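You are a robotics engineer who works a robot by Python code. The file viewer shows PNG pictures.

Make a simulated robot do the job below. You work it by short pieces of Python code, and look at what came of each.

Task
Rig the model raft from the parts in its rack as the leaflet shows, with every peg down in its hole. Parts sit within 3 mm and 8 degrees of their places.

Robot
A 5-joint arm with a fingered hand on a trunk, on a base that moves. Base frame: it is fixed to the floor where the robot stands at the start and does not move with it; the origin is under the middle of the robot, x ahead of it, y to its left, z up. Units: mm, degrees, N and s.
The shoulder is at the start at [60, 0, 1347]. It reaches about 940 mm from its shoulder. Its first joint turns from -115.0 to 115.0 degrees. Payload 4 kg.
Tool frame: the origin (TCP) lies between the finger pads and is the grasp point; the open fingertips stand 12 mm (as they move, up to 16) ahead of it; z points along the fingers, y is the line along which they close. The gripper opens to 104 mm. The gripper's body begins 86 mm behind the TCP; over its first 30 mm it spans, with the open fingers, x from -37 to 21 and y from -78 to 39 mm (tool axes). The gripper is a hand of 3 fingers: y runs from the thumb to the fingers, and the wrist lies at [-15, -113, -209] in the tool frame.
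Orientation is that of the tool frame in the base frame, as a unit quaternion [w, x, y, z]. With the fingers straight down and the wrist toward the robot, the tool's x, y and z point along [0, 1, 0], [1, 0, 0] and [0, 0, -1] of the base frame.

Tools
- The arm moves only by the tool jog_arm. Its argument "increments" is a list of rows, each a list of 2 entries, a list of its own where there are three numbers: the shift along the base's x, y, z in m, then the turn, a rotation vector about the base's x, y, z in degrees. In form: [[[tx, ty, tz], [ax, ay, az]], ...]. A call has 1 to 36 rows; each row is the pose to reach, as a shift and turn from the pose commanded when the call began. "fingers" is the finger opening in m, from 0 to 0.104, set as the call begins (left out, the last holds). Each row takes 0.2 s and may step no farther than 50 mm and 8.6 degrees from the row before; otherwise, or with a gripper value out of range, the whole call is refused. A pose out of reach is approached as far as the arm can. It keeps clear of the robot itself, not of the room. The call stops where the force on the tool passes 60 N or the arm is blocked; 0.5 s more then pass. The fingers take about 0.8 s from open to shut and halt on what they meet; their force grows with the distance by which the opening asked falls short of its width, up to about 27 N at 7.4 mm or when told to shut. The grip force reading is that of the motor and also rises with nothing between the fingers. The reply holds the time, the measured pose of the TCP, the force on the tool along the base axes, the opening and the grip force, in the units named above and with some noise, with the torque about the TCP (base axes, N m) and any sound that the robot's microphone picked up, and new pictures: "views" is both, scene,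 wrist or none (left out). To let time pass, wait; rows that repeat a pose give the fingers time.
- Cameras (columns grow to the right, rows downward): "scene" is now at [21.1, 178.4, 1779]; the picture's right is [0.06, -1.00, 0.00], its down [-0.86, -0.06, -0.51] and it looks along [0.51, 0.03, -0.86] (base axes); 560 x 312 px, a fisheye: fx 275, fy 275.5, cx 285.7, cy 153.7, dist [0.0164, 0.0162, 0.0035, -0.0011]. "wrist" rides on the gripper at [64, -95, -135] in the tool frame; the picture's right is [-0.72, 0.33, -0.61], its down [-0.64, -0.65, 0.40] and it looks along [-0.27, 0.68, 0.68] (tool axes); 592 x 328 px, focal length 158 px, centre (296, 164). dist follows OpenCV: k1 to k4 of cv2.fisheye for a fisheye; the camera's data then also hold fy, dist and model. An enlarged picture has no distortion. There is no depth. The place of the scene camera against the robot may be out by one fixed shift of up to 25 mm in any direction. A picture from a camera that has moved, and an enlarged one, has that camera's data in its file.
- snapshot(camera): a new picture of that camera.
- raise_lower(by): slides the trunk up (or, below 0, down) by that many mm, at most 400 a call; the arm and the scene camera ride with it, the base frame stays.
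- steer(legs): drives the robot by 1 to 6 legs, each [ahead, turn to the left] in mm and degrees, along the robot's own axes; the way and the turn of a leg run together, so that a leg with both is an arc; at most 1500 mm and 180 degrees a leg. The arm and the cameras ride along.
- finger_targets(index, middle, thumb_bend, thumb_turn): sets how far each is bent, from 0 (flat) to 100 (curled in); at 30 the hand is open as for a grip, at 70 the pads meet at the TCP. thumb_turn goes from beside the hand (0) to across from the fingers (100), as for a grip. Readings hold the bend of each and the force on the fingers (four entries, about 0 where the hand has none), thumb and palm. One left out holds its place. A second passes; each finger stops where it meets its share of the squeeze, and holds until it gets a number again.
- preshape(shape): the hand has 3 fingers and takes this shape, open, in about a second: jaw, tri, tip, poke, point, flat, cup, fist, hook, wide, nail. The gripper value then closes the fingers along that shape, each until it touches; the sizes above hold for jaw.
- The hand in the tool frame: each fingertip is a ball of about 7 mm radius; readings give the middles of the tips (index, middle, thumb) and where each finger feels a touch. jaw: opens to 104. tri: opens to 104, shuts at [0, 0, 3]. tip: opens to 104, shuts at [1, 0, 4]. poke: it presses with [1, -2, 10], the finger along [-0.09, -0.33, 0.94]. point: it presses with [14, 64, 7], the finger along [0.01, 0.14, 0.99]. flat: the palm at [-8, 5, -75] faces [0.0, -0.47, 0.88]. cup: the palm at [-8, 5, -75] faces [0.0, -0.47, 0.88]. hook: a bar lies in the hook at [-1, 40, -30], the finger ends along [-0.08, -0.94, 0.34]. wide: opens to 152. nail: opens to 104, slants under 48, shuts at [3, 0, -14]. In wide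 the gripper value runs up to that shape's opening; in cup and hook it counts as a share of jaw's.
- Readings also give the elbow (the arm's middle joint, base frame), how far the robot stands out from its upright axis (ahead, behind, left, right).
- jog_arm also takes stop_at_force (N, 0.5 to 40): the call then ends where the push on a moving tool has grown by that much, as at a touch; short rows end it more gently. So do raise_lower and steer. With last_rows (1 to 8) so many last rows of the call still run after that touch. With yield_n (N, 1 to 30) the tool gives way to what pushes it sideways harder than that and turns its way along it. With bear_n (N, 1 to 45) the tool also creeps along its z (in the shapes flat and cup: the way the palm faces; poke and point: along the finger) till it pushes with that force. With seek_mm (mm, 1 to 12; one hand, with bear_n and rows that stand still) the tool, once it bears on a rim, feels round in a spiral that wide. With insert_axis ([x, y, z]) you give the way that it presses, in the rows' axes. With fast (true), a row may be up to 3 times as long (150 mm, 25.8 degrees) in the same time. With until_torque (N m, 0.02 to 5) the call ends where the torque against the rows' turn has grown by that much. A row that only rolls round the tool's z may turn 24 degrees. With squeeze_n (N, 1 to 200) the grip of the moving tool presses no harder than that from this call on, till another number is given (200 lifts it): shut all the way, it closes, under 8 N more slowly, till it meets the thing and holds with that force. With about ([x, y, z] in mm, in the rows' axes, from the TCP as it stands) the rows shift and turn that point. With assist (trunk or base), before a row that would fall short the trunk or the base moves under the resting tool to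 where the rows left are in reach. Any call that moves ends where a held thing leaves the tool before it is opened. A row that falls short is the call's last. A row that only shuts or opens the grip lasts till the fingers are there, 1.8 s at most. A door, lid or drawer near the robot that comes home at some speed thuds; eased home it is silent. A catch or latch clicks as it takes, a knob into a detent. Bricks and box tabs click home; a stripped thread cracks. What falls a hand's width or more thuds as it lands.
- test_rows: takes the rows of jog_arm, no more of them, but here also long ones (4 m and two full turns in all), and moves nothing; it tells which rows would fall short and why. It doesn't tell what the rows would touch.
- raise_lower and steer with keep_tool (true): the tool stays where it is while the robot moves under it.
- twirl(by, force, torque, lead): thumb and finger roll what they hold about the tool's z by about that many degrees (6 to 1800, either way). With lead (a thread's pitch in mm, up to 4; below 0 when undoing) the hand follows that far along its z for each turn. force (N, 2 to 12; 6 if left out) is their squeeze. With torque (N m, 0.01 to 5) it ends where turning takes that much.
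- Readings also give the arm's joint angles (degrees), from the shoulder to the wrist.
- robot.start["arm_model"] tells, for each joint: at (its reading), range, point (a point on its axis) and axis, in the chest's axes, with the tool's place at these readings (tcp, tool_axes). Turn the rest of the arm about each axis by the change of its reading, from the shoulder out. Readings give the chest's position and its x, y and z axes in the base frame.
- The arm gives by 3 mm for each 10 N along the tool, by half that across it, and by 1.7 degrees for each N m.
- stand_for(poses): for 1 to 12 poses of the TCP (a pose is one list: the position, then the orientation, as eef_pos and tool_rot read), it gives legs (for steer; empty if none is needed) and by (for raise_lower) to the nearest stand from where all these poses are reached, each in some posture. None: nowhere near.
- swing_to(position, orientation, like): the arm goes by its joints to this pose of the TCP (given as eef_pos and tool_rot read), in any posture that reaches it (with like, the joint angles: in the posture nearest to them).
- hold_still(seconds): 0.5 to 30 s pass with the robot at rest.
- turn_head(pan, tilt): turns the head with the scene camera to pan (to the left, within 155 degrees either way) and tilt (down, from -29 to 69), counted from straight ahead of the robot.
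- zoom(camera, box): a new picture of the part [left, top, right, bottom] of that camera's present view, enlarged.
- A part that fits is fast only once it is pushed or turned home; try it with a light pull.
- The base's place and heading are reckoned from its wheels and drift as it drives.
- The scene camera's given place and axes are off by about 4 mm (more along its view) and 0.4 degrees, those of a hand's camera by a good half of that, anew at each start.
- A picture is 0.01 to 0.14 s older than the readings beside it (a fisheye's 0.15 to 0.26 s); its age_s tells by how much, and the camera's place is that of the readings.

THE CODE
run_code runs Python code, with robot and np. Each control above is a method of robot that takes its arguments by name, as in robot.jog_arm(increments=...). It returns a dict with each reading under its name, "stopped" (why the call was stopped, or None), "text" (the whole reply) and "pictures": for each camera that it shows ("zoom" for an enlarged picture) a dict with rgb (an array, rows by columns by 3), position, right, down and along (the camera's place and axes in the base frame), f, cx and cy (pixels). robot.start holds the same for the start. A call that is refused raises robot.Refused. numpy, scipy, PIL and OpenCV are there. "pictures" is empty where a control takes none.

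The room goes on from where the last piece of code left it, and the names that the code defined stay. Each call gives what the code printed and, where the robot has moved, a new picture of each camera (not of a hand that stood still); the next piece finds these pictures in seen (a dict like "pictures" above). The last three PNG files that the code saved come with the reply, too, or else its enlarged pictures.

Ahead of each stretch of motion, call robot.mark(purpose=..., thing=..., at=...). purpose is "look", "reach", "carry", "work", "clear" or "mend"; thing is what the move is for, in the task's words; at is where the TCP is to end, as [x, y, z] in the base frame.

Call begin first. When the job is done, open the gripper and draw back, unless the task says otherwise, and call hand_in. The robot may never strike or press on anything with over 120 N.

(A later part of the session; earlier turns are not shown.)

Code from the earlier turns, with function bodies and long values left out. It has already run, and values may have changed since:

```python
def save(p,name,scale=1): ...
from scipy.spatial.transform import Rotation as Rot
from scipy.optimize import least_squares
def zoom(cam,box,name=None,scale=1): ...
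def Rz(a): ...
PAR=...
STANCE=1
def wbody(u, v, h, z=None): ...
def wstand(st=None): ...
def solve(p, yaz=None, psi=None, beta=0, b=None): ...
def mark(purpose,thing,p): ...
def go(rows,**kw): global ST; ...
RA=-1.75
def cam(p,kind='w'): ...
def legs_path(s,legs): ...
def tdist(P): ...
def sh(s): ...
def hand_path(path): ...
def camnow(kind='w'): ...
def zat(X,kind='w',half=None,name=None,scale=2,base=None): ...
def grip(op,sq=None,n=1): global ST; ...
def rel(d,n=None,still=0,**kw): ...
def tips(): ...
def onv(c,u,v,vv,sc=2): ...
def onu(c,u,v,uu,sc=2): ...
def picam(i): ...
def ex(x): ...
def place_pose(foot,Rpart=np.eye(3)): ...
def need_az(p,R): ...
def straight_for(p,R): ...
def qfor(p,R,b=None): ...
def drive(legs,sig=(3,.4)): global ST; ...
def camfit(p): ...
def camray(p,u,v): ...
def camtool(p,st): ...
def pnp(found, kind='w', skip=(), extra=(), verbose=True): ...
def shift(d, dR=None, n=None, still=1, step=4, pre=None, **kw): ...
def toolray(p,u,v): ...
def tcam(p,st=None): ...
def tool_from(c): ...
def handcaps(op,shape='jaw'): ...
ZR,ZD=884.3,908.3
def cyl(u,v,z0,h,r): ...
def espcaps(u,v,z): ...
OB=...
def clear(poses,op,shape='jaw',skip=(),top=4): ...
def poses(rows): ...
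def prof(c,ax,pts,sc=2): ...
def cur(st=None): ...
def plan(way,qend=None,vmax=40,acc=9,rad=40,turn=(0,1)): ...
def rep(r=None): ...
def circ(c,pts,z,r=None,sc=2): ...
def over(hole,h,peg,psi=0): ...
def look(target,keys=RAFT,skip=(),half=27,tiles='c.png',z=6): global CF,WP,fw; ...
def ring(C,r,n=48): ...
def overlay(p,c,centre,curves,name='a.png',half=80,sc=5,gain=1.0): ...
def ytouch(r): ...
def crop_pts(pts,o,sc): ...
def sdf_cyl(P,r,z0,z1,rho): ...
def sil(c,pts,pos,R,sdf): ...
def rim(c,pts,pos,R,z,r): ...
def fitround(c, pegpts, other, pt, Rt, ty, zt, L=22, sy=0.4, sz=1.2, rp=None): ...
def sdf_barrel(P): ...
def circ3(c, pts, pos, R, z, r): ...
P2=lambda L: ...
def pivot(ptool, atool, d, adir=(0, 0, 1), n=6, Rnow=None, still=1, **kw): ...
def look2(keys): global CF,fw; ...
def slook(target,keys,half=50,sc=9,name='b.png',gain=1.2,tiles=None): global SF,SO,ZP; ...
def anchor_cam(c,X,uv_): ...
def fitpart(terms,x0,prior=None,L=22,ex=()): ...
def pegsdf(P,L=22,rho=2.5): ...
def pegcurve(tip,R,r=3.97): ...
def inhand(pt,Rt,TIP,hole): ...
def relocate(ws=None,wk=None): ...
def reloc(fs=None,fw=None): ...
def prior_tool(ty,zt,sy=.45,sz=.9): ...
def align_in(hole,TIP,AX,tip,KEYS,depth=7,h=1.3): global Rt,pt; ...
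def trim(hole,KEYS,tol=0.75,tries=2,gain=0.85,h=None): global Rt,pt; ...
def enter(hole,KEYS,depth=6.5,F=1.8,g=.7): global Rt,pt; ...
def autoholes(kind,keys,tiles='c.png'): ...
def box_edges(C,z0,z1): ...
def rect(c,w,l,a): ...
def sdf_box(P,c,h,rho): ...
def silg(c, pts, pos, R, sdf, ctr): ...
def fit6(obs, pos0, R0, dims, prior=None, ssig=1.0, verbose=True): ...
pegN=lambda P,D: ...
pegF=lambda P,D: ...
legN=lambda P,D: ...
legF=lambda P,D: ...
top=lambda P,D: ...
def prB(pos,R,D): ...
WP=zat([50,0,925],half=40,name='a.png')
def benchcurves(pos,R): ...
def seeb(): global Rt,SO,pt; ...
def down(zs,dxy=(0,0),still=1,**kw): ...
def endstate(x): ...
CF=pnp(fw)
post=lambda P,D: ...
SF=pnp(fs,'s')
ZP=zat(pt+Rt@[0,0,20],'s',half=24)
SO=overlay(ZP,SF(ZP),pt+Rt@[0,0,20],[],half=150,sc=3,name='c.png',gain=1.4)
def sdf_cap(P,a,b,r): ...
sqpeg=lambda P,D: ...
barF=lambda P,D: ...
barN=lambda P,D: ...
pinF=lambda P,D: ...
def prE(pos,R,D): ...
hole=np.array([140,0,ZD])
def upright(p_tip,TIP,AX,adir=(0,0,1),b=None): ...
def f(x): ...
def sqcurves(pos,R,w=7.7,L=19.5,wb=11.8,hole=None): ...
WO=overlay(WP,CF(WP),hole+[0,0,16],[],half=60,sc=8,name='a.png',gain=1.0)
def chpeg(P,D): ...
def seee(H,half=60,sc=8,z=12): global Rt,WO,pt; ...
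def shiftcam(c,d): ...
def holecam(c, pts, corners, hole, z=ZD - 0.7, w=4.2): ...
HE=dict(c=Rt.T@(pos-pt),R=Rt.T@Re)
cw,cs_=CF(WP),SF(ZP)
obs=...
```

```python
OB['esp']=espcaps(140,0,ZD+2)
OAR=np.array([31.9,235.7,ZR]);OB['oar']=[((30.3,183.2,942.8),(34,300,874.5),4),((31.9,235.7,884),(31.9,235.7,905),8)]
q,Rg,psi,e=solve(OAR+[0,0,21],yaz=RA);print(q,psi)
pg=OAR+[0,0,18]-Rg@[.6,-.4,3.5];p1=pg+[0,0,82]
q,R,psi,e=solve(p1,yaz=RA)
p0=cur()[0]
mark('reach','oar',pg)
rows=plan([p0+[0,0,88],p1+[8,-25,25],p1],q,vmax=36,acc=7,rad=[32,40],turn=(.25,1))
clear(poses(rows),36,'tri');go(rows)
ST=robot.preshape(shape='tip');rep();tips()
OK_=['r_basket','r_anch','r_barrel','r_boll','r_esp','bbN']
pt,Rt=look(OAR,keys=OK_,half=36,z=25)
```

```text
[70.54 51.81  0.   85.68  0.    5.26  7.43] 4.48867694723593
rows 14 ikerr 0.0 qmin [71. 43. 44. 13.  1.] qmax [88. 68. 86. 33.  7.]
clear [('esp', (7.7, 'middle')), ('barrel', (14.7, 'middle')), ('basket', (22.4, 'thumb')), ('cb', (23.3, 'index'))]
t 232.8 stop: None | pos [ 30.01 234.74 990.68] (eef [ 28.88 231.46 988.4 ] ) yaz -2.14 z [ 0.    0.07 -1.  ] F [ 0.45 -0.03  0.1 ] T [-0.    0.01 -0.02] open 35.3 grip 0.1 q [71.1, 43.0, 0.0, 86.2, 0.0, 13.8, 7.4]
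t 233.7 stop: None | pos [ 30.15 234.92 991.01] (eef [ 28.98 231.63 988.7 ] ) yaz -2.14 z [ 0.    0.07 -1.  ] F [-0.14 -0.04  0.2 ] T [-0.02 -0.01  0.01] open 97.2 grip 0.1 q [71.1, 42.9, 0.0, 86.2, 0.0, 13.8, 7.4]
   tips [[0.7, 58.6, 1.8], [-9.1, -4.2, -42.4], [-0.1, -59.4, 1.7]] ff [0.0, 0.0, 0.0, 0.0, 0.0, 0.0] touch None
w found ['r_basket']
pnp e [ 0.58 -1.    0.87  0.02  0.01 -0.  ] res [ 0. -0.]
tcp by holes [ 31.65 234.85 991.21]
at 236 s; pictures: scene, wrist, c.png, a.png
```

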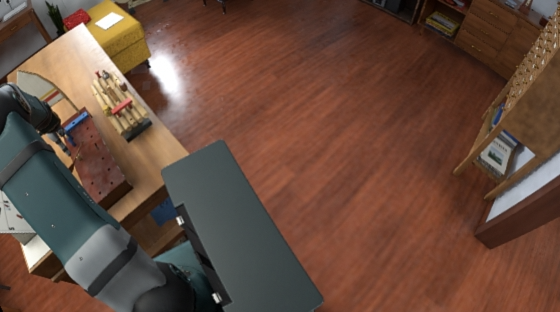

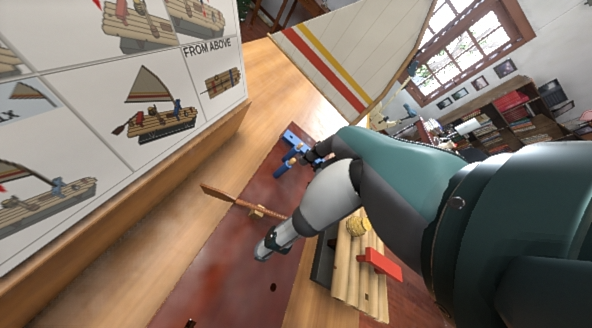

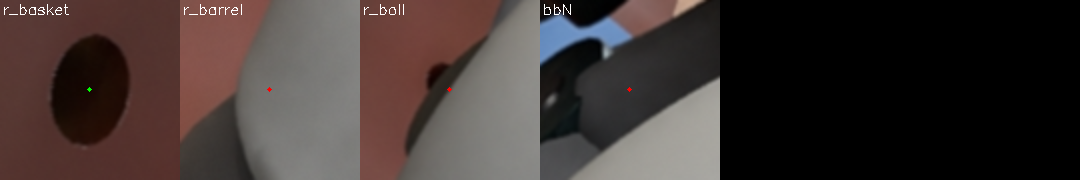

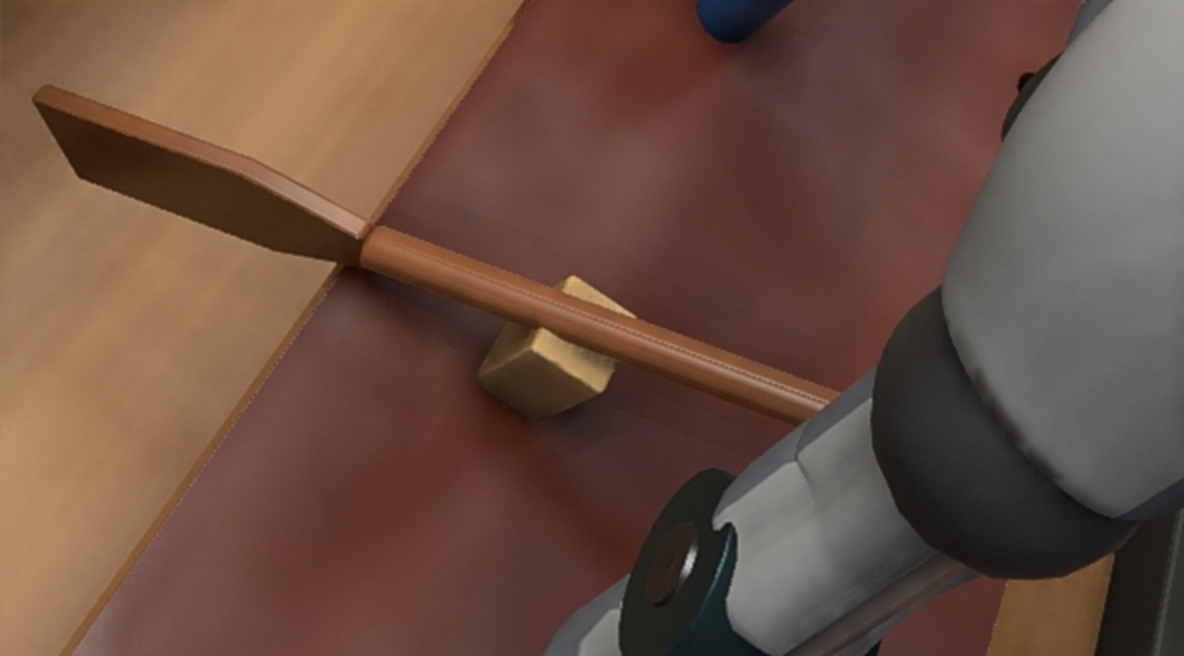

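```python
c1=CF(WP);Wk=WP
blk=lambda P,D:sdf_box(P,[0,0,D['H']/2],[D['w']/2,D['w']/2,D['H']/2],.7)
def shaft(P,D):
    a=np.radians(D['sl']);d=np.array([0,np.cos(a),-np.sin(a)]);c=np.array([0,0,D['zs']]);return sdf_cap(P,c-60*d,c+38*d,D['rs'])
obs=[(c1,P2([(506,323),(481,367),(482,384),(510,403),(532,416),(550,415),(598,394),(608,384),(614,366),(558,285),(569,277),(582,279),(630,313)]),blk,[0,0,13],.2,0),
(c1,P2([(390,227),(540,283),(700,343),(830,390),(370,270),(490,314),(650,370),(790,421)]),shaft,[0,0,27],.2,0)]
DO=dict(H=(26.5,.8),w=(12.5,.7),sl=(30,.5),zs=(27.3,.7),rs=(3.5,.3))
pos,Ro,D=fit6(obs,OAR,Rz(RA),DO,lambda p,R,D:np.r_[(p[2]-ZR)/.1,R[:2,2]/.008]);DOf=D
z=zoom('wrist',[100,30,250,150],'a.png',2)
z=zoom('wrist',[195,50,250,105],'b.png',2)
```

```text
pos [ 32.05 236.07 884.3 ] rot [ 0.97  0.1  -0.53] sd [0.15 0.15 0.1  0.46 0.39 0.4 ] scene off [ 0. -0. -0.] {'H': np.float64(26.16), 'w': np.float64(13.74), 'sl': np.float64(29.98), 'zs': np.float64(28.65), 'rs': np.float64(3.39)}
    [ 0.16  0.14 -0.16  0.08  0.02 -0.08  0.29  0.26 -0.18 -0.17 -0.04  0.13 -0.25]
    [ 0.34  0.11 -0.16 -0.12  0.2   0.15 -0.25 -0.32]
    prior [ 0.   0.2 -2.1]
at 239 s; pictures: a.png, b.png
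```

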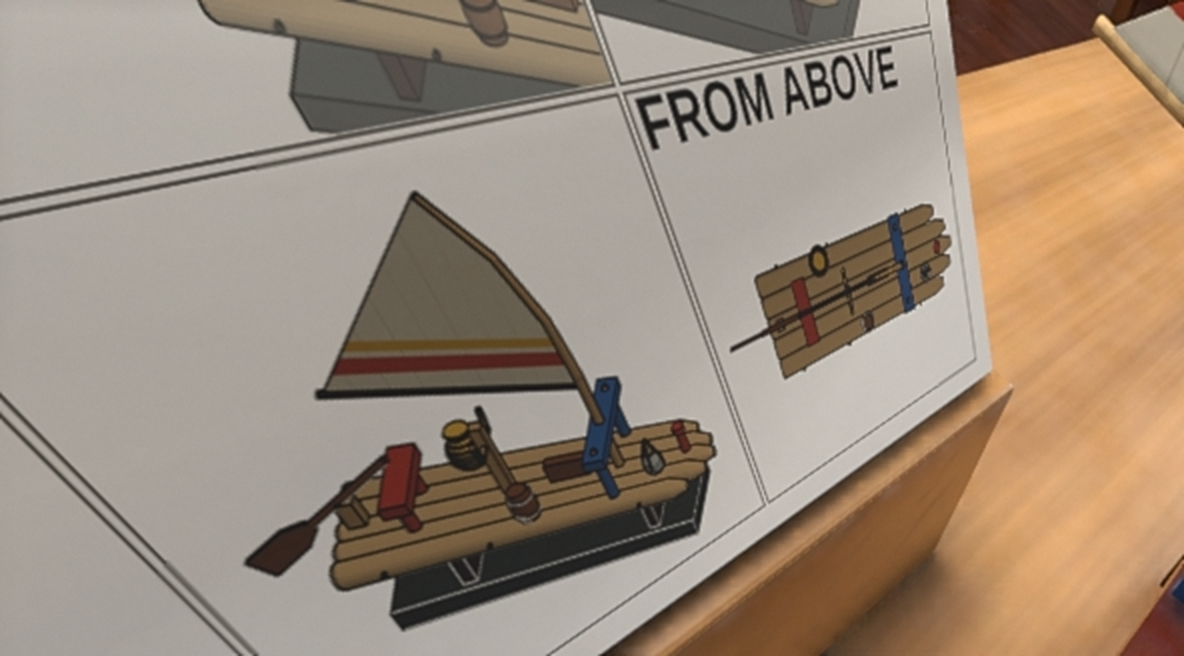

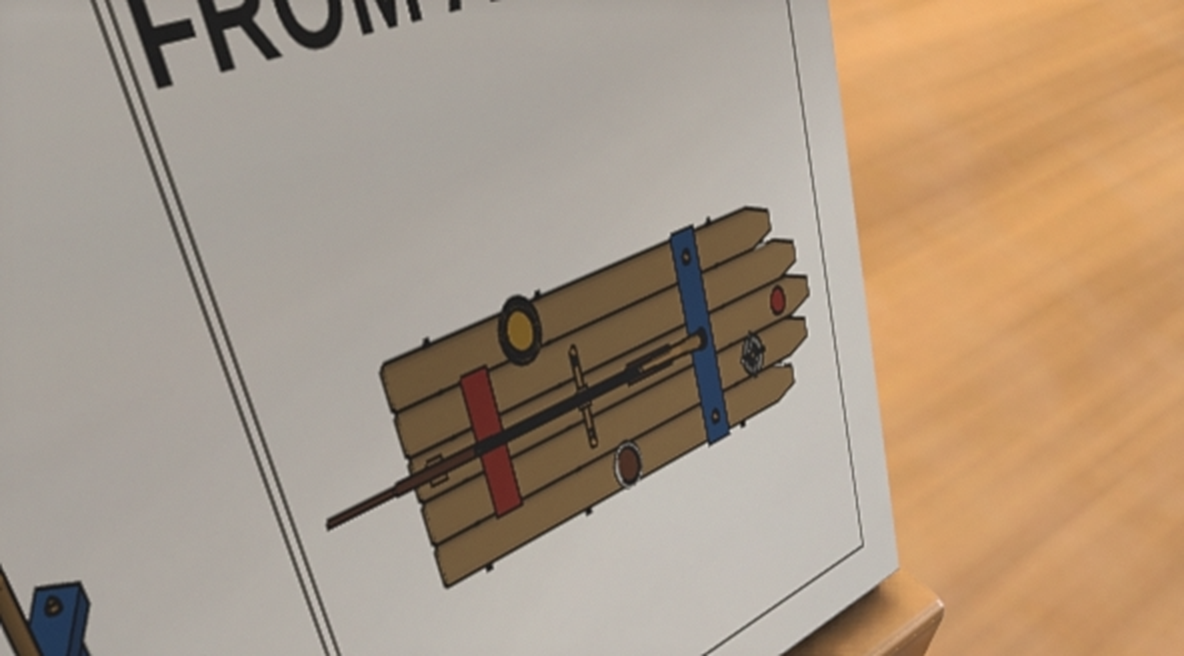

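```python
OAR=np.array([32.0,236.0,ZR]);pg=OAR+[0,0,18]-Rt@[.4,-.4,3.3];d=pg-pt;print(d)
pe=cur()[0]+d;q,R,psi,e=solve(pe,yaz=-1.5)
rows=plan([pe],q,vmax=22,acc=6);clear(poses(rows)[3:],38,'tip')
go(rows+[rows[-1]],fingers=0.038);tips()
pt,Rt=look(OAR,keys=['r_basket','r_anch'],half=30,z=22);print(pt-pg)
```

```text
[  0.73   0.49 -85.65]
rows 7 ikerr 0.0 qmin [71. 43. 85.  5.  7.] qmax [71. 52. 86. 13.  7.]
clear [('oar', (8.8, 'middle')), ('rack', (9.2, 'index')), ('post1', (30.3, 'index')), ('table', (73.5, 'index'))]
t 243.1 stop: None | pos [ 31.89 235.47 904.16] (eef [ 30.85 232.87 903.8 ] ) yaz -1.82 z [-0.    0.07 -1.  ] F [-0.21  0.24 -0.1 ] T [ 0.01 -0.03  0.03] open 37.3 grip 0.0 q [71.0, 52.3, 0.0, 85.0, 0.0, 5.7, 7.0]
   tips [[0.2, 26.2, 4.3], [-8.9, -3.3, -46.4], [-0.3, -27.1, 3.4]] ff [0.0, 0.1, 0.0, 0.0, 0.0, 0.0] touch None
w found ['r_basket']
pnp e [ 1.17 -0.59  0.39  0.01  0.01 -0.01] res [ 0. -0.]
tcp by holes [ 32.94 234.8  904.83]
[ 0.57 -0.54 -0.73]
at 243 s; pictures: scene, wrist, c.png, a.png
```

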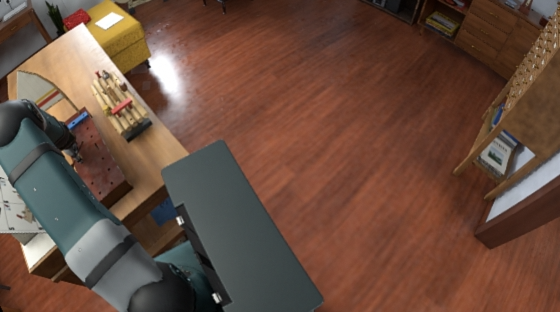

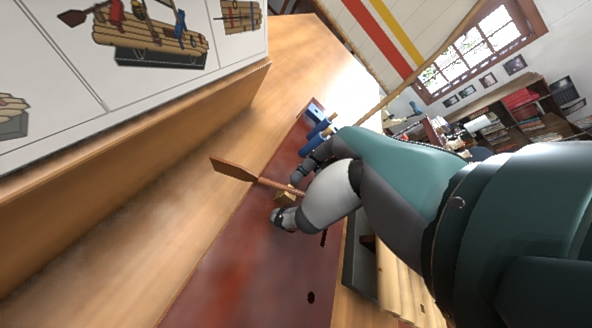

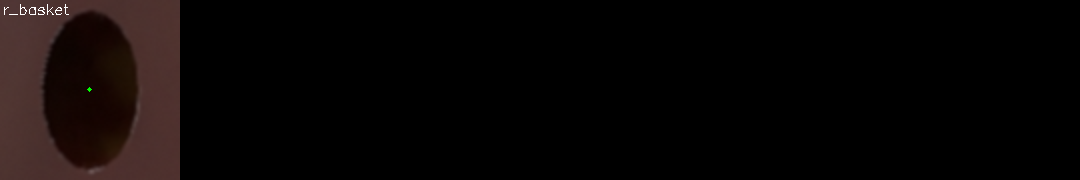

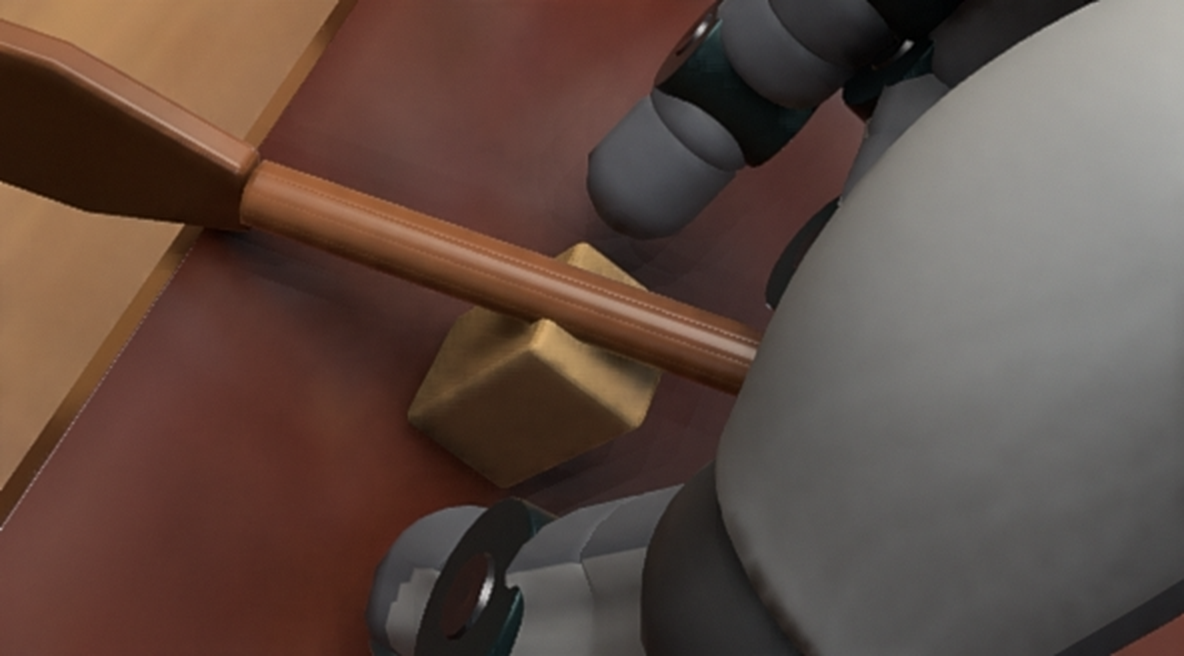

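```python
grip(0.0,8,n=2)
pt,Rt=look(OAR,keys=['r_basket','r_anch'],half=30,z=22,tiles=None)
HO=dict(c=Rt.T@(OAR-pt),R=Rt.T@Rz(-1.2));print(HO)
```

```text
t 245.2 stop: None | pos [ 31.86 235.38 904.26] (eef [ 30.85 232.87 903.9 ] ) yaz -1.82 z [-0.    0.07 -1.  ] F [ 0.73  0.27 -0.6 ] T [0.   0.02 0.02] open 9.6 grip 7.9 q [71.0, 52.2, 0.0, 85.1, 0.0, 5.7, 7.0]
tips [[1.6, 10.8, 4.0], [-9.5, -2.9, -54.4], [-0.6, -11.9, 4.6]] ff [8.0, 0.1, 0.1, 0.1, 7.9, 0.0] touch [[1.5, 6.4, 4.2], None, [0.3, -6.8, 3.2]]
w found ['r_basket']
pnp e [ 1.17 -0.61  0.41  0.01  0.01 -0.01] res [ 0. -0.]
tcp by holes [ 32.93 234.72 904.92]
{'c': array([-0.22, -0.92, 20.66]), 'R': array([[ 0.01,  1.  ,  0.07],
       [ 1.  , -0.01, -0.  ],
       [-0.  ,  0.07, -1.  ]])}
at 245 s; pictures: scene, wrist, a.png
```

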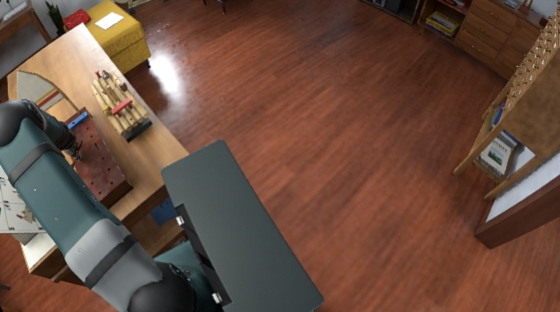

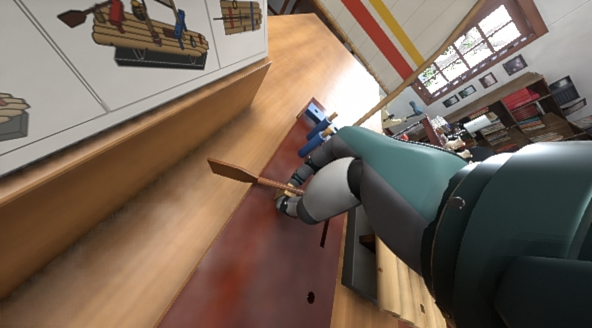

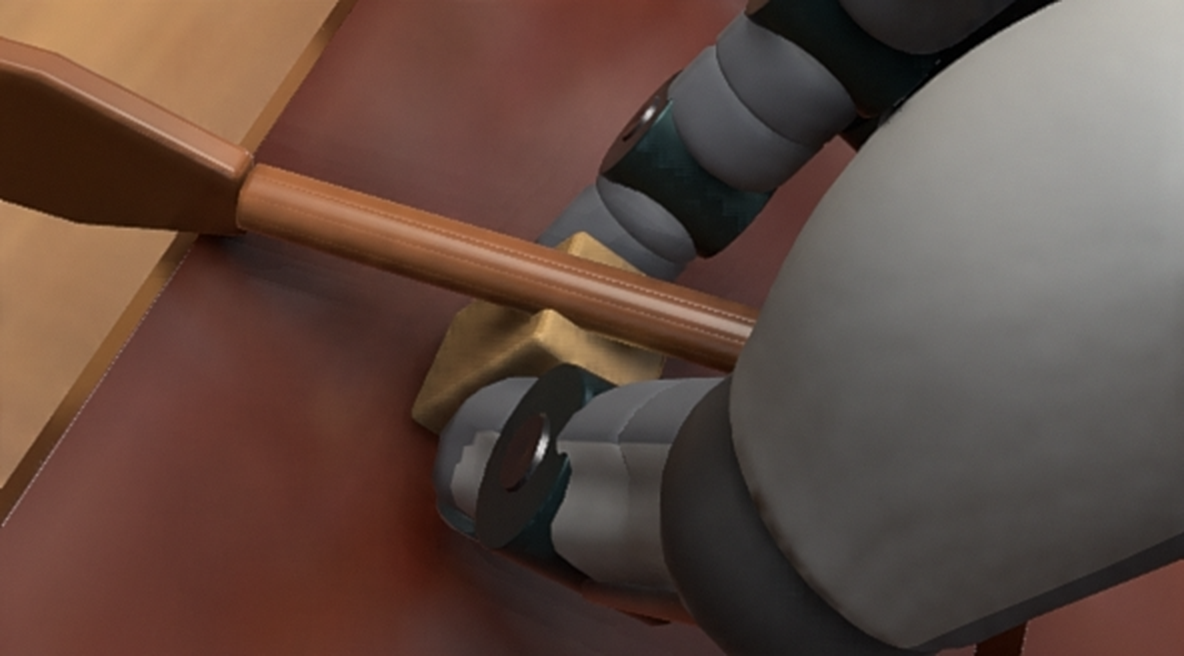

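```python
mark('carry','oar',[0,0,ZD+21])
s=wstand();p0,R0=cur();a=np.radians(s[2]-86);pe=np.r_[sh(s)+478*np.array([np.cos(a),np.sin(a)]),1005];print(pe)
qe,Re_,yz,e=solve(pe,psi=4.2);print(qe,yz)
rows=plan([p0+[0,0,92],pe],qe,vmax=32,acc=4,rad=50,turn=(.3,1))
PS=poses(rows);clear(PS,14,'tip',skip=['oar'])
BL=np.array([[0,90,-10],[0,78,-32],[0,0,-20],[0,-53,59]])
print(np.array([[p+R@(HO['c']+HO['R']@b) for b in BL[1:3]] for p,R in PS[::4]]).reshape(-1,6).round())
go(rows);tips()
pt,Rt=cur()
W1=zat(pt+Rt@[12,0,20],half=27,name='a.png');W2=zat(pt+Rt@[55,0,25],half=27,name='b.png')
```

```text
[-169.42   74.88 1005.  ]
[ 88.17  16.13   0.   129.49   0.    -2.84   6.96] -19.011329157216135
rows 18 ikerr 0.0 qmin [71. 17. 85. -3.  7.] qmax [ 89.  52. 129.  12.   7.]
clear [('rack', (8.0, 'index')), ('post1', (35.4, 'index')), ('table', (72.3, 'index')), ('post2', (80.0, 'index'))]
[[  33.  315.  852.   31.  237.  864.]
 [  33.  315.  863.   31.  237.  875.]
 [  33.  315.  889.   31.  237.  901.]
 [  25.  308.  929.   23.  230.  941.]
 [ -11.  276.  946.  -17.  198.  958.]
 [ -53.  238.  948.  -64.  161.  960.]
 [ -92.  202.  950. -108.  126.  962.]
 [-120.  175.  951. -140.  100.  963.]
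 [-137.  158.  952. -161.   83.  964.]
 [-144.  150.  952. -170.   76.  964.]]
t 249.3 stop: None | pos [-167.84   74.27 1003.37] (eef [-170.23   70.74 1003.  ] ) yaz -19.56 z [ 0.03  0.07 -1.  ] F [-0.86 -0.09 -0.1 ] T [-0.01 -0.03  0.01] open 9.3 grip 7.9 q [88.7, 16.8, 0.0, 128.9, 0.0, -3.0, 6.9]
  * touch: [[1.0, 6.8, 4.1], -, [1.4, -7.1, 3.0]]
   tips [[1.6, 10.8, 4.0], [-9.4, -2.0, -58.2], [0.3, -12.4, 3.0]] ff [8.0, 0.1, 0.0, 0.0, 7.9, 0.1] touch [[1.0, 6.8, 4.1], None, [1.4, -7.1, 3.0]]
at 249 s; pictures: scene, wrist, a.png, b.png
```

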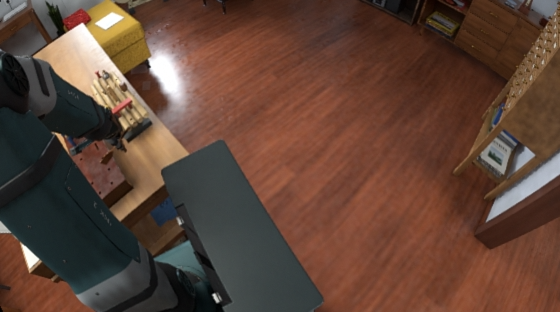

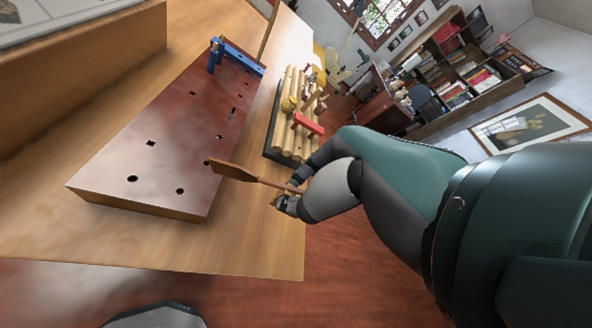

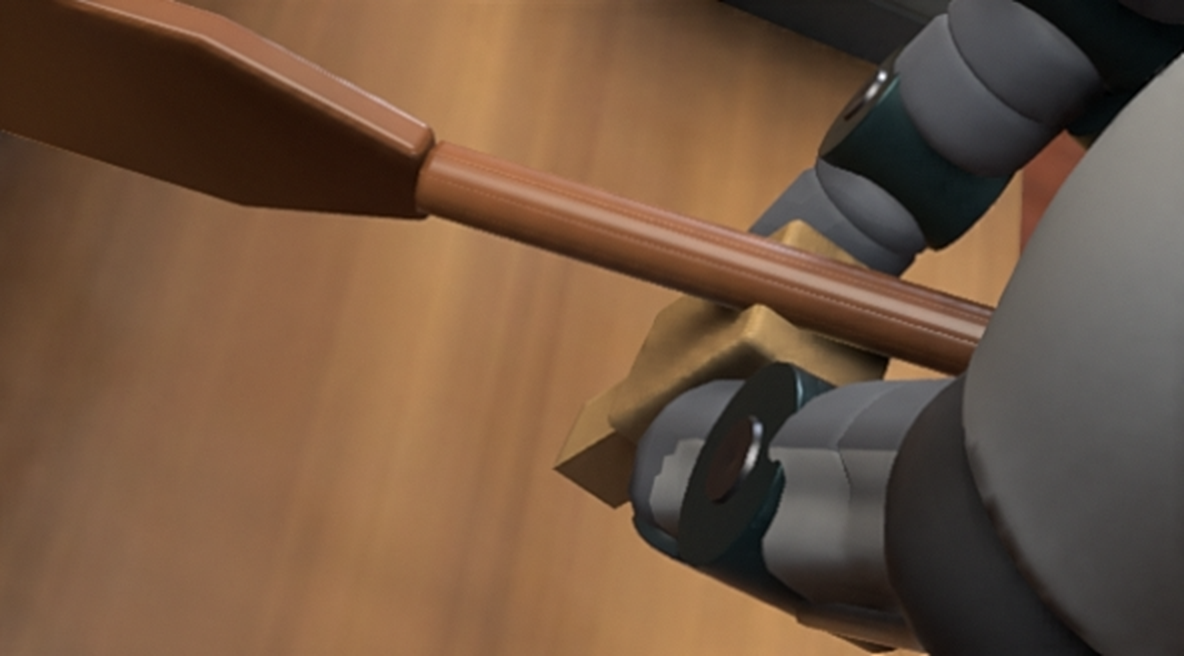

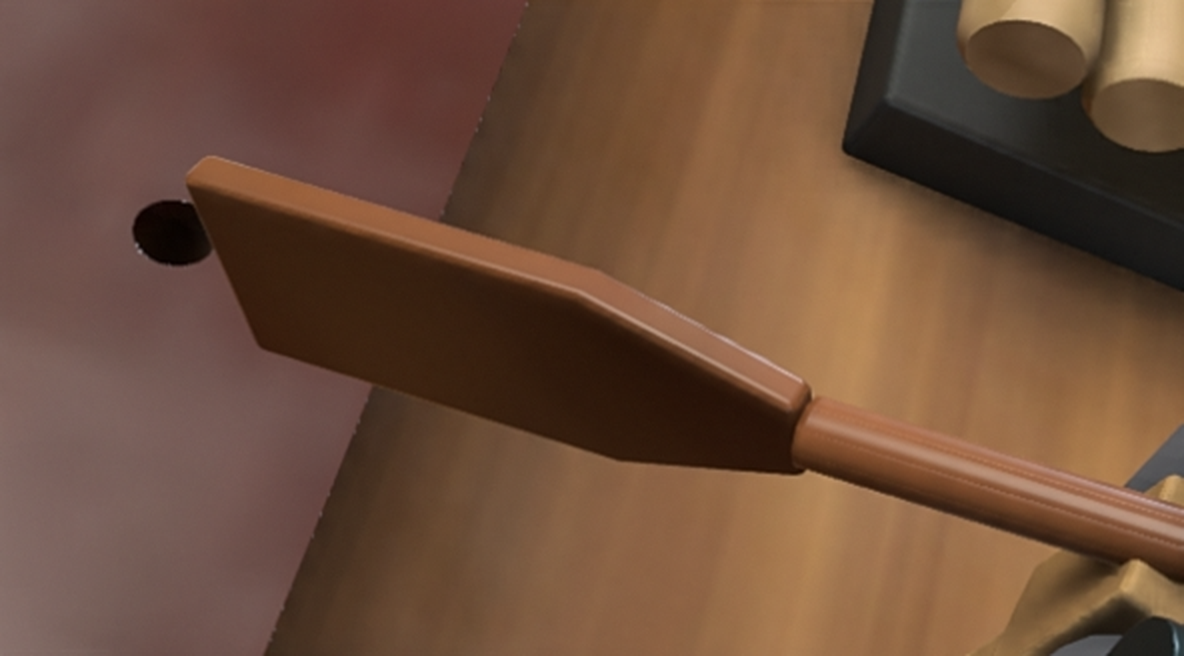

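```python
c1=cam(W1)
obs=[(c1,P2([(690,297),(662,309),(625,378),(780,229),(797,221),(815,229),(860,263),(886,372)]),blk,[0,0,13],.2,0),
(c1,P2([(620,384),(590,400),(582,410),(557,462),(562,473),(608,504),(620,506)]),chpeg,[0,0,-10],.2,0),
(c1,P2([(455,143),(600,186),(750,232),(985,307),(440,218),(560,257),(680,292),(900,358),(955,375)]),shaft,[0,0,27],.2,0)]
DO=dict(H=(26.2,.3),w=(13.8,.2),sl=(30,.3),zs=(28.4,.5),rs=(3.45,.15),wp=(7.8,.1),L=(19.8,.2),c=(1.17,.1))
def prO(p,R,D):
    o=Rt.T@(p+R@[0,0,17.5]-pt);return np.array([(o[1]+.15)/.5,(o[2]-3.2)/.8])
pos,Ro,D=fit6(obs,pt+Rt@HO['c'],Rt@HO['R'],DO,prO);print(Rot.from_matrix(Rt@HO['R']).as_rotvec(degrees=True),pt+Rt@HO['c'])
HO=dict(c=Rt.T@(pos-pt),R=Rt.T@Ro);hole=np.array([0,0,ZD]);TIP=HO['c']+HO['R']@[0,0,-19.8]
Rp=Rz(90)@HO['R'].T;pT=hole+[0,0,2]-Rp@TIP;az,wr=need_az(pT,Rp);print(az,wr)
s0=wstand()
def endstate(x): return legs_path(s0,[[x[0],x[1]],[x[2],x[3]],[x[4],x[5]]])
def f(x):
    P=endstate(x);s=P[-1];d=wr[:2]-sh(s);t=tdist(P)
    return np.r_[np.minimum(t-378,0),(t[12:]-385)/8,(np.degrees(np.arctan2(d[1],d[0]))-az)*5,(s[2]-181)/2,x[5]/2]
x=least_squares(f,[-150,15,-600,88,-330,0]).x;P=endstate(x);print(x,P[-1],tdist(P).round())
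H=hand_path(P);print(H[::3].round());print(qfor(pT,Rp,wbody(*P[-1])))
```

```text
pos [-167.5    75.78  983.19] rot [  0.81   0.75 -16.53] sd [0.26 0.28 0.54 0.42 0.37 0.43] scene off [0. 0. 0.] {'H': np.float64(26.12), 'w': np.float64(13.73), 'sl': np.float64(30.02), 'zs': np.float64(28.91), 'rs': np.float64(3.39), 'wp': np.float64(7.8), 'L': np.float64(19.74), 'c': np.float64(1.18)}
    [-0.48  0.09  0.28  0.06 -0.13  0.09 -0.11  0.03]
    [-0.07  0.15 -0.06  0.02 -0.14  0.03  0.06]
    [ 0.06  0.08  0.07 -0.2   0.04  0.19 -0.   -0.19 -0.2 ]
    prior [ 0.5 -0.5]
[ -0.07  -0.33 -18.95] [-168.22   75.74  982.74]
91.43481656354945 [  22.67 -118.93 1156.09]
[-520.44   63.44 -278.7    39.53 -351.46    1.04] [  91.59 -476.59  178.86] [408. 416. 420. 419. 415. 409. 404. 399. 394. 391. 388. 386. 385. 385. 385. 385. 385. 385. 385. 385. 385. 385. 386. 386. 386. 386. 386. 386. 386. 386. 385.
 385. 384. 384. 384. 383. 382.]
[[-168.   74. 1003.]
 [-193.   80. 1003.]
 [-219.   78. 1003.]
 [-243.   70. 1003.]
 [-264.   55. 1003.]
 [-284.   50. 1003.]
 [-303.   41. 1003.]
 [-320.   30. 1003.]
 [-335.   15. 1003.]
 [-249.   12. 1003.]
 [-163.    9. 1003.]
 [ -78.    6. 1003.]
 [   8.    4. 1003.]]
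(array([ 87.44,  24.33,   0.  , 130.9 ,   0.  , -13.45,   5.59]), array([-0.,  0.,  0.]))
at 249 s; pictures: none, as the robot has not moved
```

```python
drive([[-520,63.4],[-279,39.5]],sig=(12,1.5));tips()
SK=['h_oar','h_postF','h_postN','h_mast','r_basket','r_anch','r_barrel','r_boll','bbF','bbN','r_redN','r_redF']
fs=autoholes('s',SK,'c.png');save(camnow('s'),'a.png',2)
```

```text
* cut short: leg 1
t 255.2 stop: None | pos [-334.99    8.23 1003.28] (eef [-333.95    4.44 1002.3 ] ) yaz 82.44 z [-0.07  0.01 -1.  ] F [ 0.16  0.48 -0.2 ] T [0. 0. 0.] open 8.4 grip 8.1 q [88.8, 16.9, 0.0, 128.9, 0.0, -3.1, 6.8]
stand [-267.19 -481.34  176.65] clear [401.59]
   tips [[1.6, 10.8, 4.0], [-9.4, -2.0, -58.2], [1.8, -11.6, 3.1]] ff [8.1, 0.1, 0.0, 0.0, 8.1, 0.1] touch [[0.2, 6.7, 4.2], None, [0.9, -7.1, 3.5]]
s found []
at 255 s; pictures: scene, wrist, c.png, a.png
```

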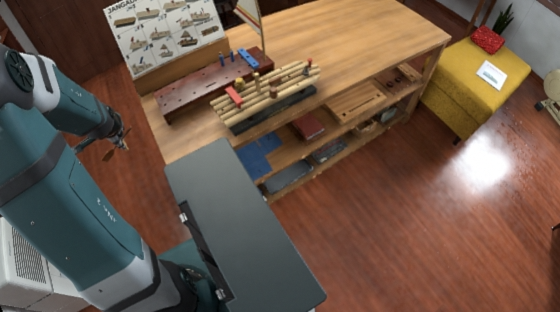

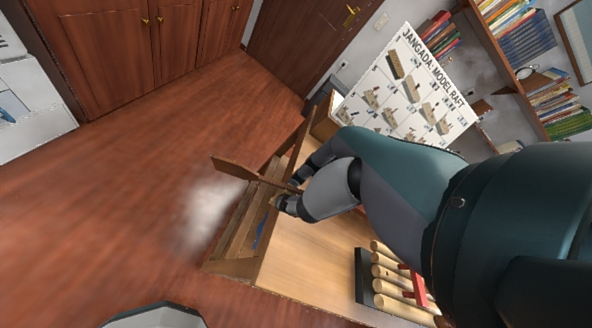

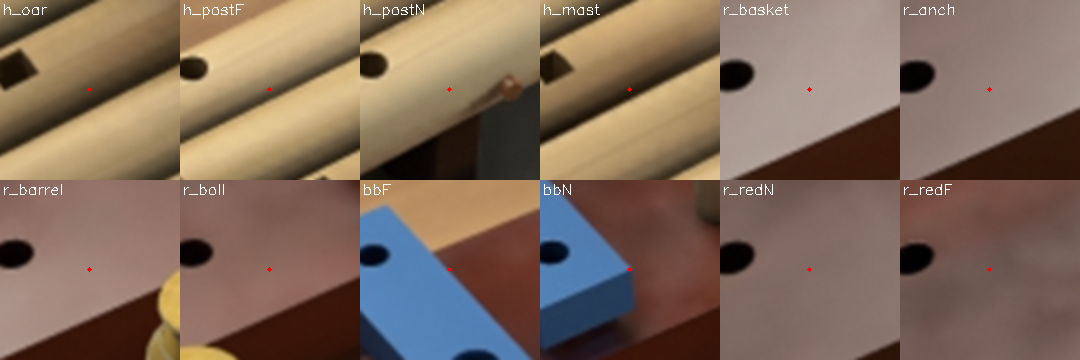

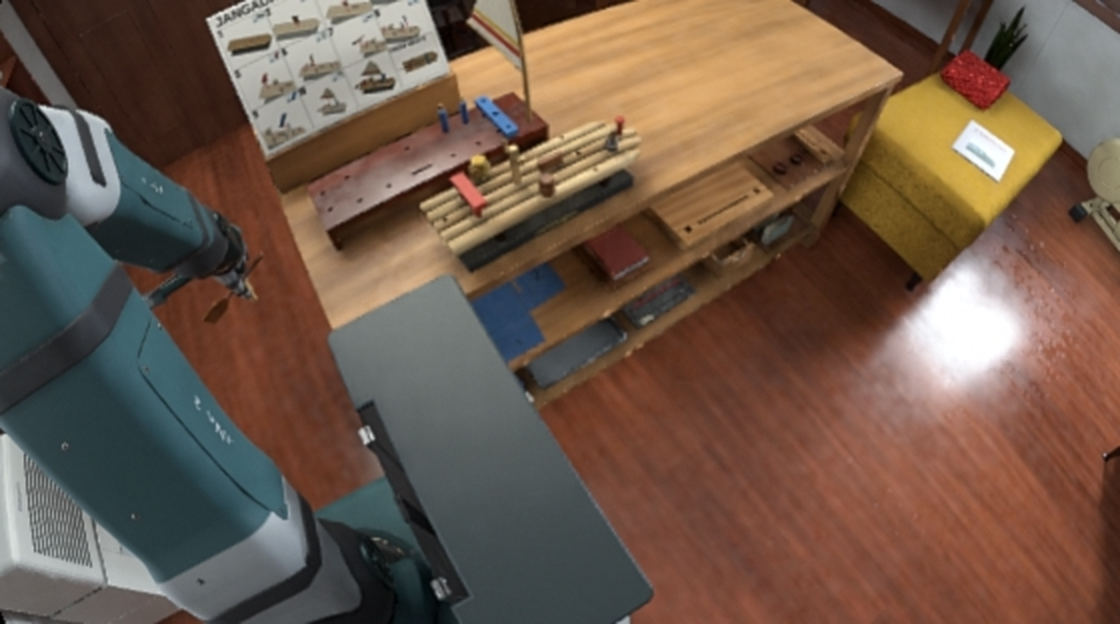

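```python
PAR['T%d'%STANCE][:2]+=[10,-12]
fs=autoholes('s',SK,'c.png');reloc(fs);SF=pnp(fs,'s')
pt,Rt=cur();pos,Ro=pt+Rt@HO['c'],Rt@HO['R']
def oarcurves(pos,R):
    a=np.radians(30);d=np.array([0,np.cos(a),-np.sin(a)])
    return sqcurves(pos,R,7.8-1.2,19.8-.6,13.8)+[(pos+np.array([np.array([0,0,28.7])+t*d for t in np.linspace(-60,100,50)])@R.T,(0,255,0))]
W1=zat(pt+Rt@[12,0,20],half=27);WO=overlay(W1,cam(W1),pos,oarcurves(pos,Ro),half=160,sc=3,name='a.png',gain=1.3)
ZP=zat(pos,'s',half=24);SO=overlay(ZP,SF(ZP),pos,oarcurves(pos,Ro),half=160,sc=3,name='b.png',gain=1.6);print(WO,SO)
```

```text
s found ['h_oar', 'h_postF', 'h_postN', 'h_mast', 'r_basket', 'r_anch', 'r_barrel', 'r_boll', 'bbF', 'bbN', 'r_redN', 'r_redF']
rms [0.44] last e [ 0.01  0.16  0.24 -0.03  0.04 -0.02] [-0.55 -0.48  0.04  0.01 -0.04  0.03]
sshift [  0.46  -0.29 -21.97]; scam [-4.24  0.65 -0.27 -0.07 -0.23 -0.23]; wcam [ 1.59 -1.21 -0.69 -0.3  -0.1  -0.05]; zd [908.1]; zr [884.06]; dv [25.97]; T10 [-163.11 -618.82   59.61]; 
tcp [-324.22   -1.8  1003.28] stand [-261.   -491.98  176.11] [411.97]
pnp e [-0.01  0.48  0.69 -0.    0.04 -0.02] res [-0.3  0.1 -0.2  0.1 -0.1  0.2 -0.2 -0.1  0.3 -0.   0.1  0.1  0.1  0.   0.3  0.1 -0.1 -0.3  0.1 -0.2  0.1  0.1 -0.1  0.1]
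(183, 8) (130, 119)
at 255 s; pictures: c.png, a.png, b.png
```

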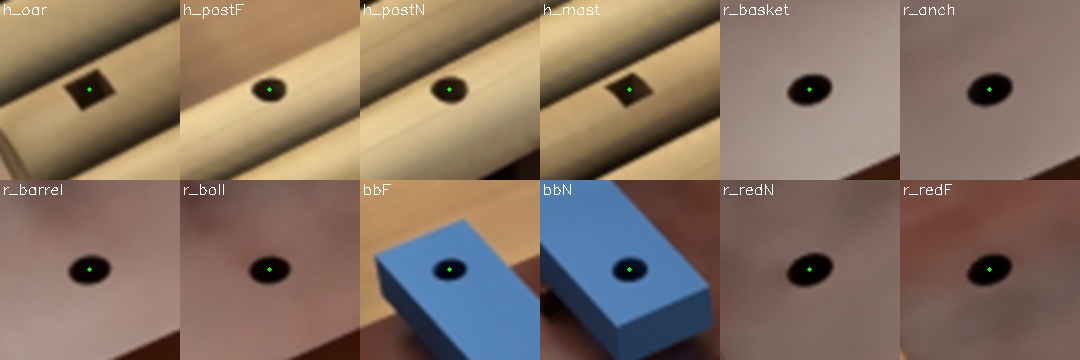

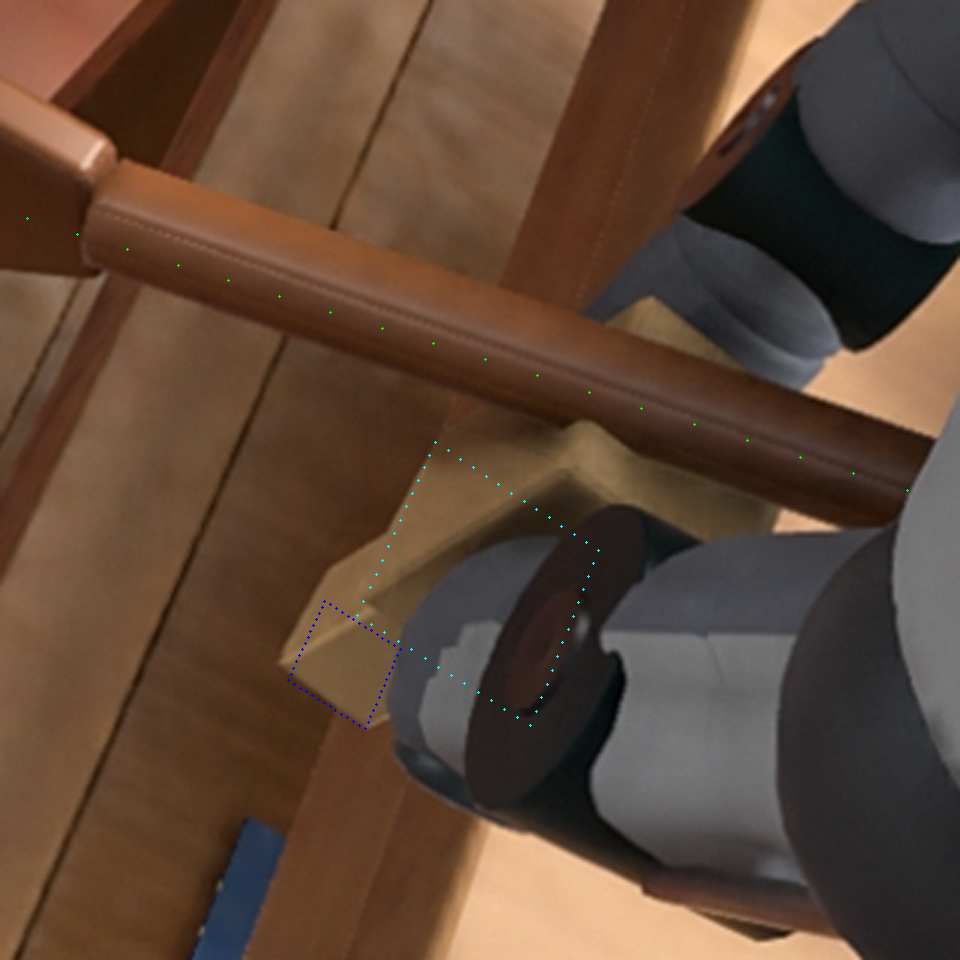

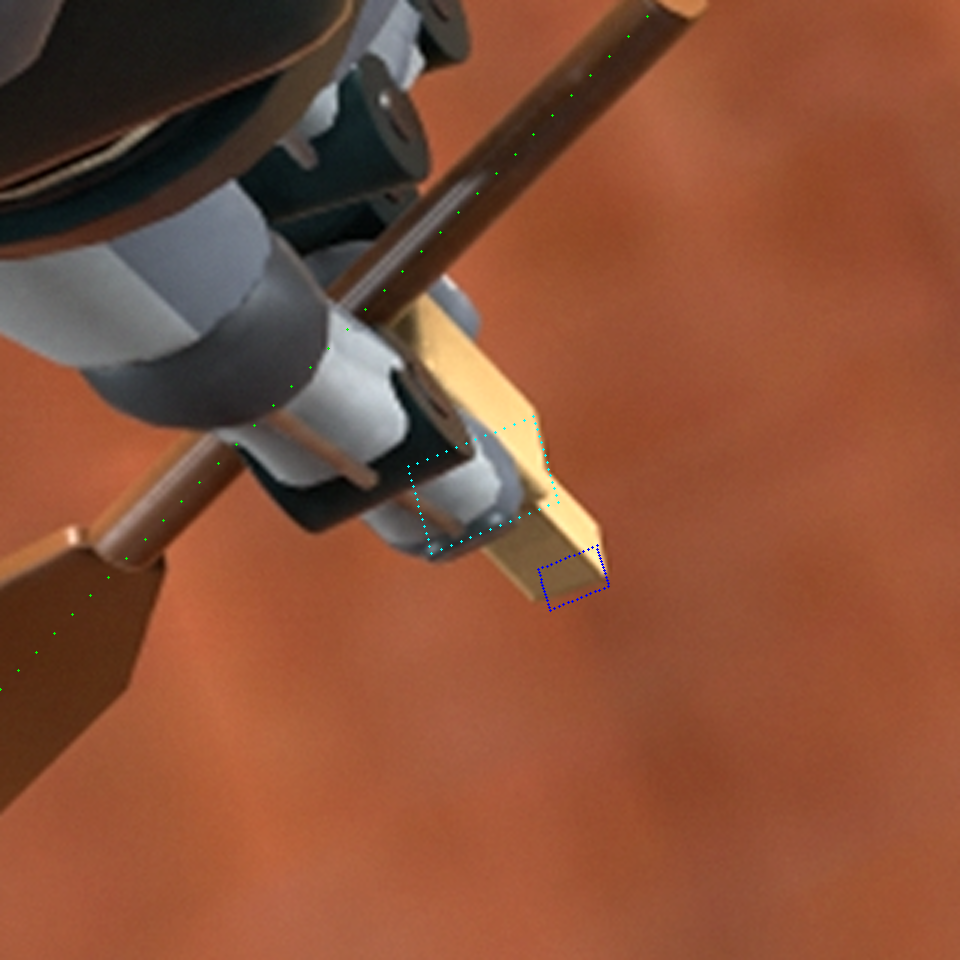

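```python
c1,c3=cam(W1),SF(ZP)
obs=[(c1,crop_pts([(140,163),(330,229),(500,286),(750,371),(925,432),(110,273),(290,336),(450,389),(790,509),(860,526)],WO,3),shaft,[0,0,27],.15,0),
(c1,crop_pts([(430,447),(390,530),(620,314),(648,298),(680,317),(730,355),(778,520)],WO,3),blk,[0,0,13],.2,0),
(c1,crop_pts([(380,538),(332,566),(322,580),(283,655),(288,672),(360,724),(378,722)],WO,3),chpeg,[0,0,-10],.15,0),
(c3,crop_pts([(620,8),(520,110),(430,196),(345,277),(190,437),(100,525),(690,33),(600,120),(500,215),(435,283),(230,478),(160,552)],SO,3),shaft,[0,0,27],.25,1),
(c3,crop_pts([(440,308),(490,362),(530,407),(537,430),(546,470)],SO,3),blk,[0,0,13],.25,1),
(c3,crop_pts([(560,487),(594,522),(602,545),(604,568),(590,582),(545,601),(525,591),(490,556)],SO,3),chpeg,[0,0,-10],.25,1)]
print('before',Rot.from_matrix(Ro).as_rotvec(degrees=True),pos)
pos,Ro,D=fit6(obs,pos,Ro,DO,prO,ssig=1.5)
HO=dict(c=Rt.T@(pos-pt),R=Rt.T@Ro);TIP=HO['c']+HO['R']@[0,0,-19.8];print(HO)
Rp=Rz(90)@HO['R'].T;pT=hole+[0,0,2]-Rp@TIP;az,wr=need_az(pT,Rp);print(az)
s0=wstand()
def f(x):
    s=legs_path(s0,[[x[0],3]])[-1];d=wr[:2]-sh(s);return [np.degrees(np.arctan2(d[1],d[0]))-az]
a=least_squares(f,[-345]).x[0];P=legs_path(s0,[[a,3]]);print(a,P[-1],tdist(P).min(),qfor(pT,Rp,wbody(*P[-1])),hand_path(P)[-1])
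```

```text
before [-0.08  1.13 84.94] [-325.75   -1.75  983.1 ]
pos [-326.52   -1.54  983.88] rot [ 0.29  1.31 82.81] sd [0.21 0.31 0.56 0.33 0.23 0.35] scene off [ 1.18  0.78 -0.56] {'H': np.float64(25.9), 'w': np.float64(13.67), 'sl': np.float64(30.03), 'zs': np.float64(28.58), 'rs': np.float64(3.28), 'wp': np.float64(7.82), 'L': np.float64(19.64), 'c': np.float64(1.21)}
    [ 0.22  0.05  0.09  0.09  0.    0.09  0.13  0.    0.14 -0.25]
    [ 0.12  0.03 -0.08 -0.16 -0.07 -0.09  0.05]
    [-0.01  0.1  -0.07 -0.05 -0.04  0.11  0.04]
    [-0.08 -0.33 -0.15  0.03 -0.49 -0.45 -0.02 -0.1  -0.31 -0.01 -0.42 -0.03]
    [ 0.09  0.1  -0.02 -0.09 -0.12]
    [ 0.08  0.16  0.06 -0.25 -0.26 -0.03  0.06  0.13]
    prior [ 0.6 -1.4]
{'c': array([ 0.94, -0.15, 19.52]), 'R': array([[ 0.01,  1.  ,  0.05],
       [ 1.  , -0.02,  0.02],
       [ 0.02,  0.05, -1.  ]])}
93.11323900747371
-368.95244274157653 [ 107.59 -507.35  179.11] 411.9708806900321 (array([ 86.01,  27.74,   0.  , 124.54,   0.  , -10.37,   5.01]), array([-0.  ,  0.01,  0.01])) [  18.8   -21.14 1003.28]
at 255 s; pictures: none, as the robot has not moved
```

```python
def f(x):
    s=legs_path(s0,[[x[0],5]])[-1];d=wr[:2]-sh(s);return [np.degrees(np.arctan2(d[1],d[0]))-az]
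a=least_squares(f,[-345]).x[0];print(a)
drive([[round(a,1),5]],sig=(6,.6));tips()
fs=autoholes('s',['h_oar','h_postF','h_postN','h_mast','r_barrel','r_boll','bbF','bbN'],'c.png')
fw=autoholes('w',['h_oar','h_postF','h_postN','h_mast','r_basket','r_anch','r_redN','r_redF'],'b.png')
WP=zat([0,0,940],half=40,name='a.png')
```

```text
-368.5742790605547
t 258.1 stop: None | pos [ -10.63  -17.69 1003.98] (eef [ -11.27  -21.82 1001.9 ] ) yaz 87.43 z [-0.07  0.01 -1.  ] F [-0.12  0.19 -0.6 ] T [ 0.05 -0.03 -0.02] open 8.4 grip 7.8 q [88.8, 16.9, 0.0, 128.9, 0.0, -3.1, 6.8]
stand [  91.42 -501.45  181.41] clear [407.29]
   tips [[1.6, 10.8, 4.0], [-9.4, -2.0, -58.2], [2.1, -12.1, 2.8]] ff [7.9, 0.0, 0.0, 0.1, 8.0, 0.0] touch [[2.6, 6.9, 3.8], None, [1.4, -6.9, 2.8]]
s found ['h_oar', 'h_postF', 'h_postN', 'h_mast']
w found ['h_oar', 'h_postF', 'h_postN', 'h_mast']
at 258 s; pictures: scene, wrist, c.png, b.png, a.png
```

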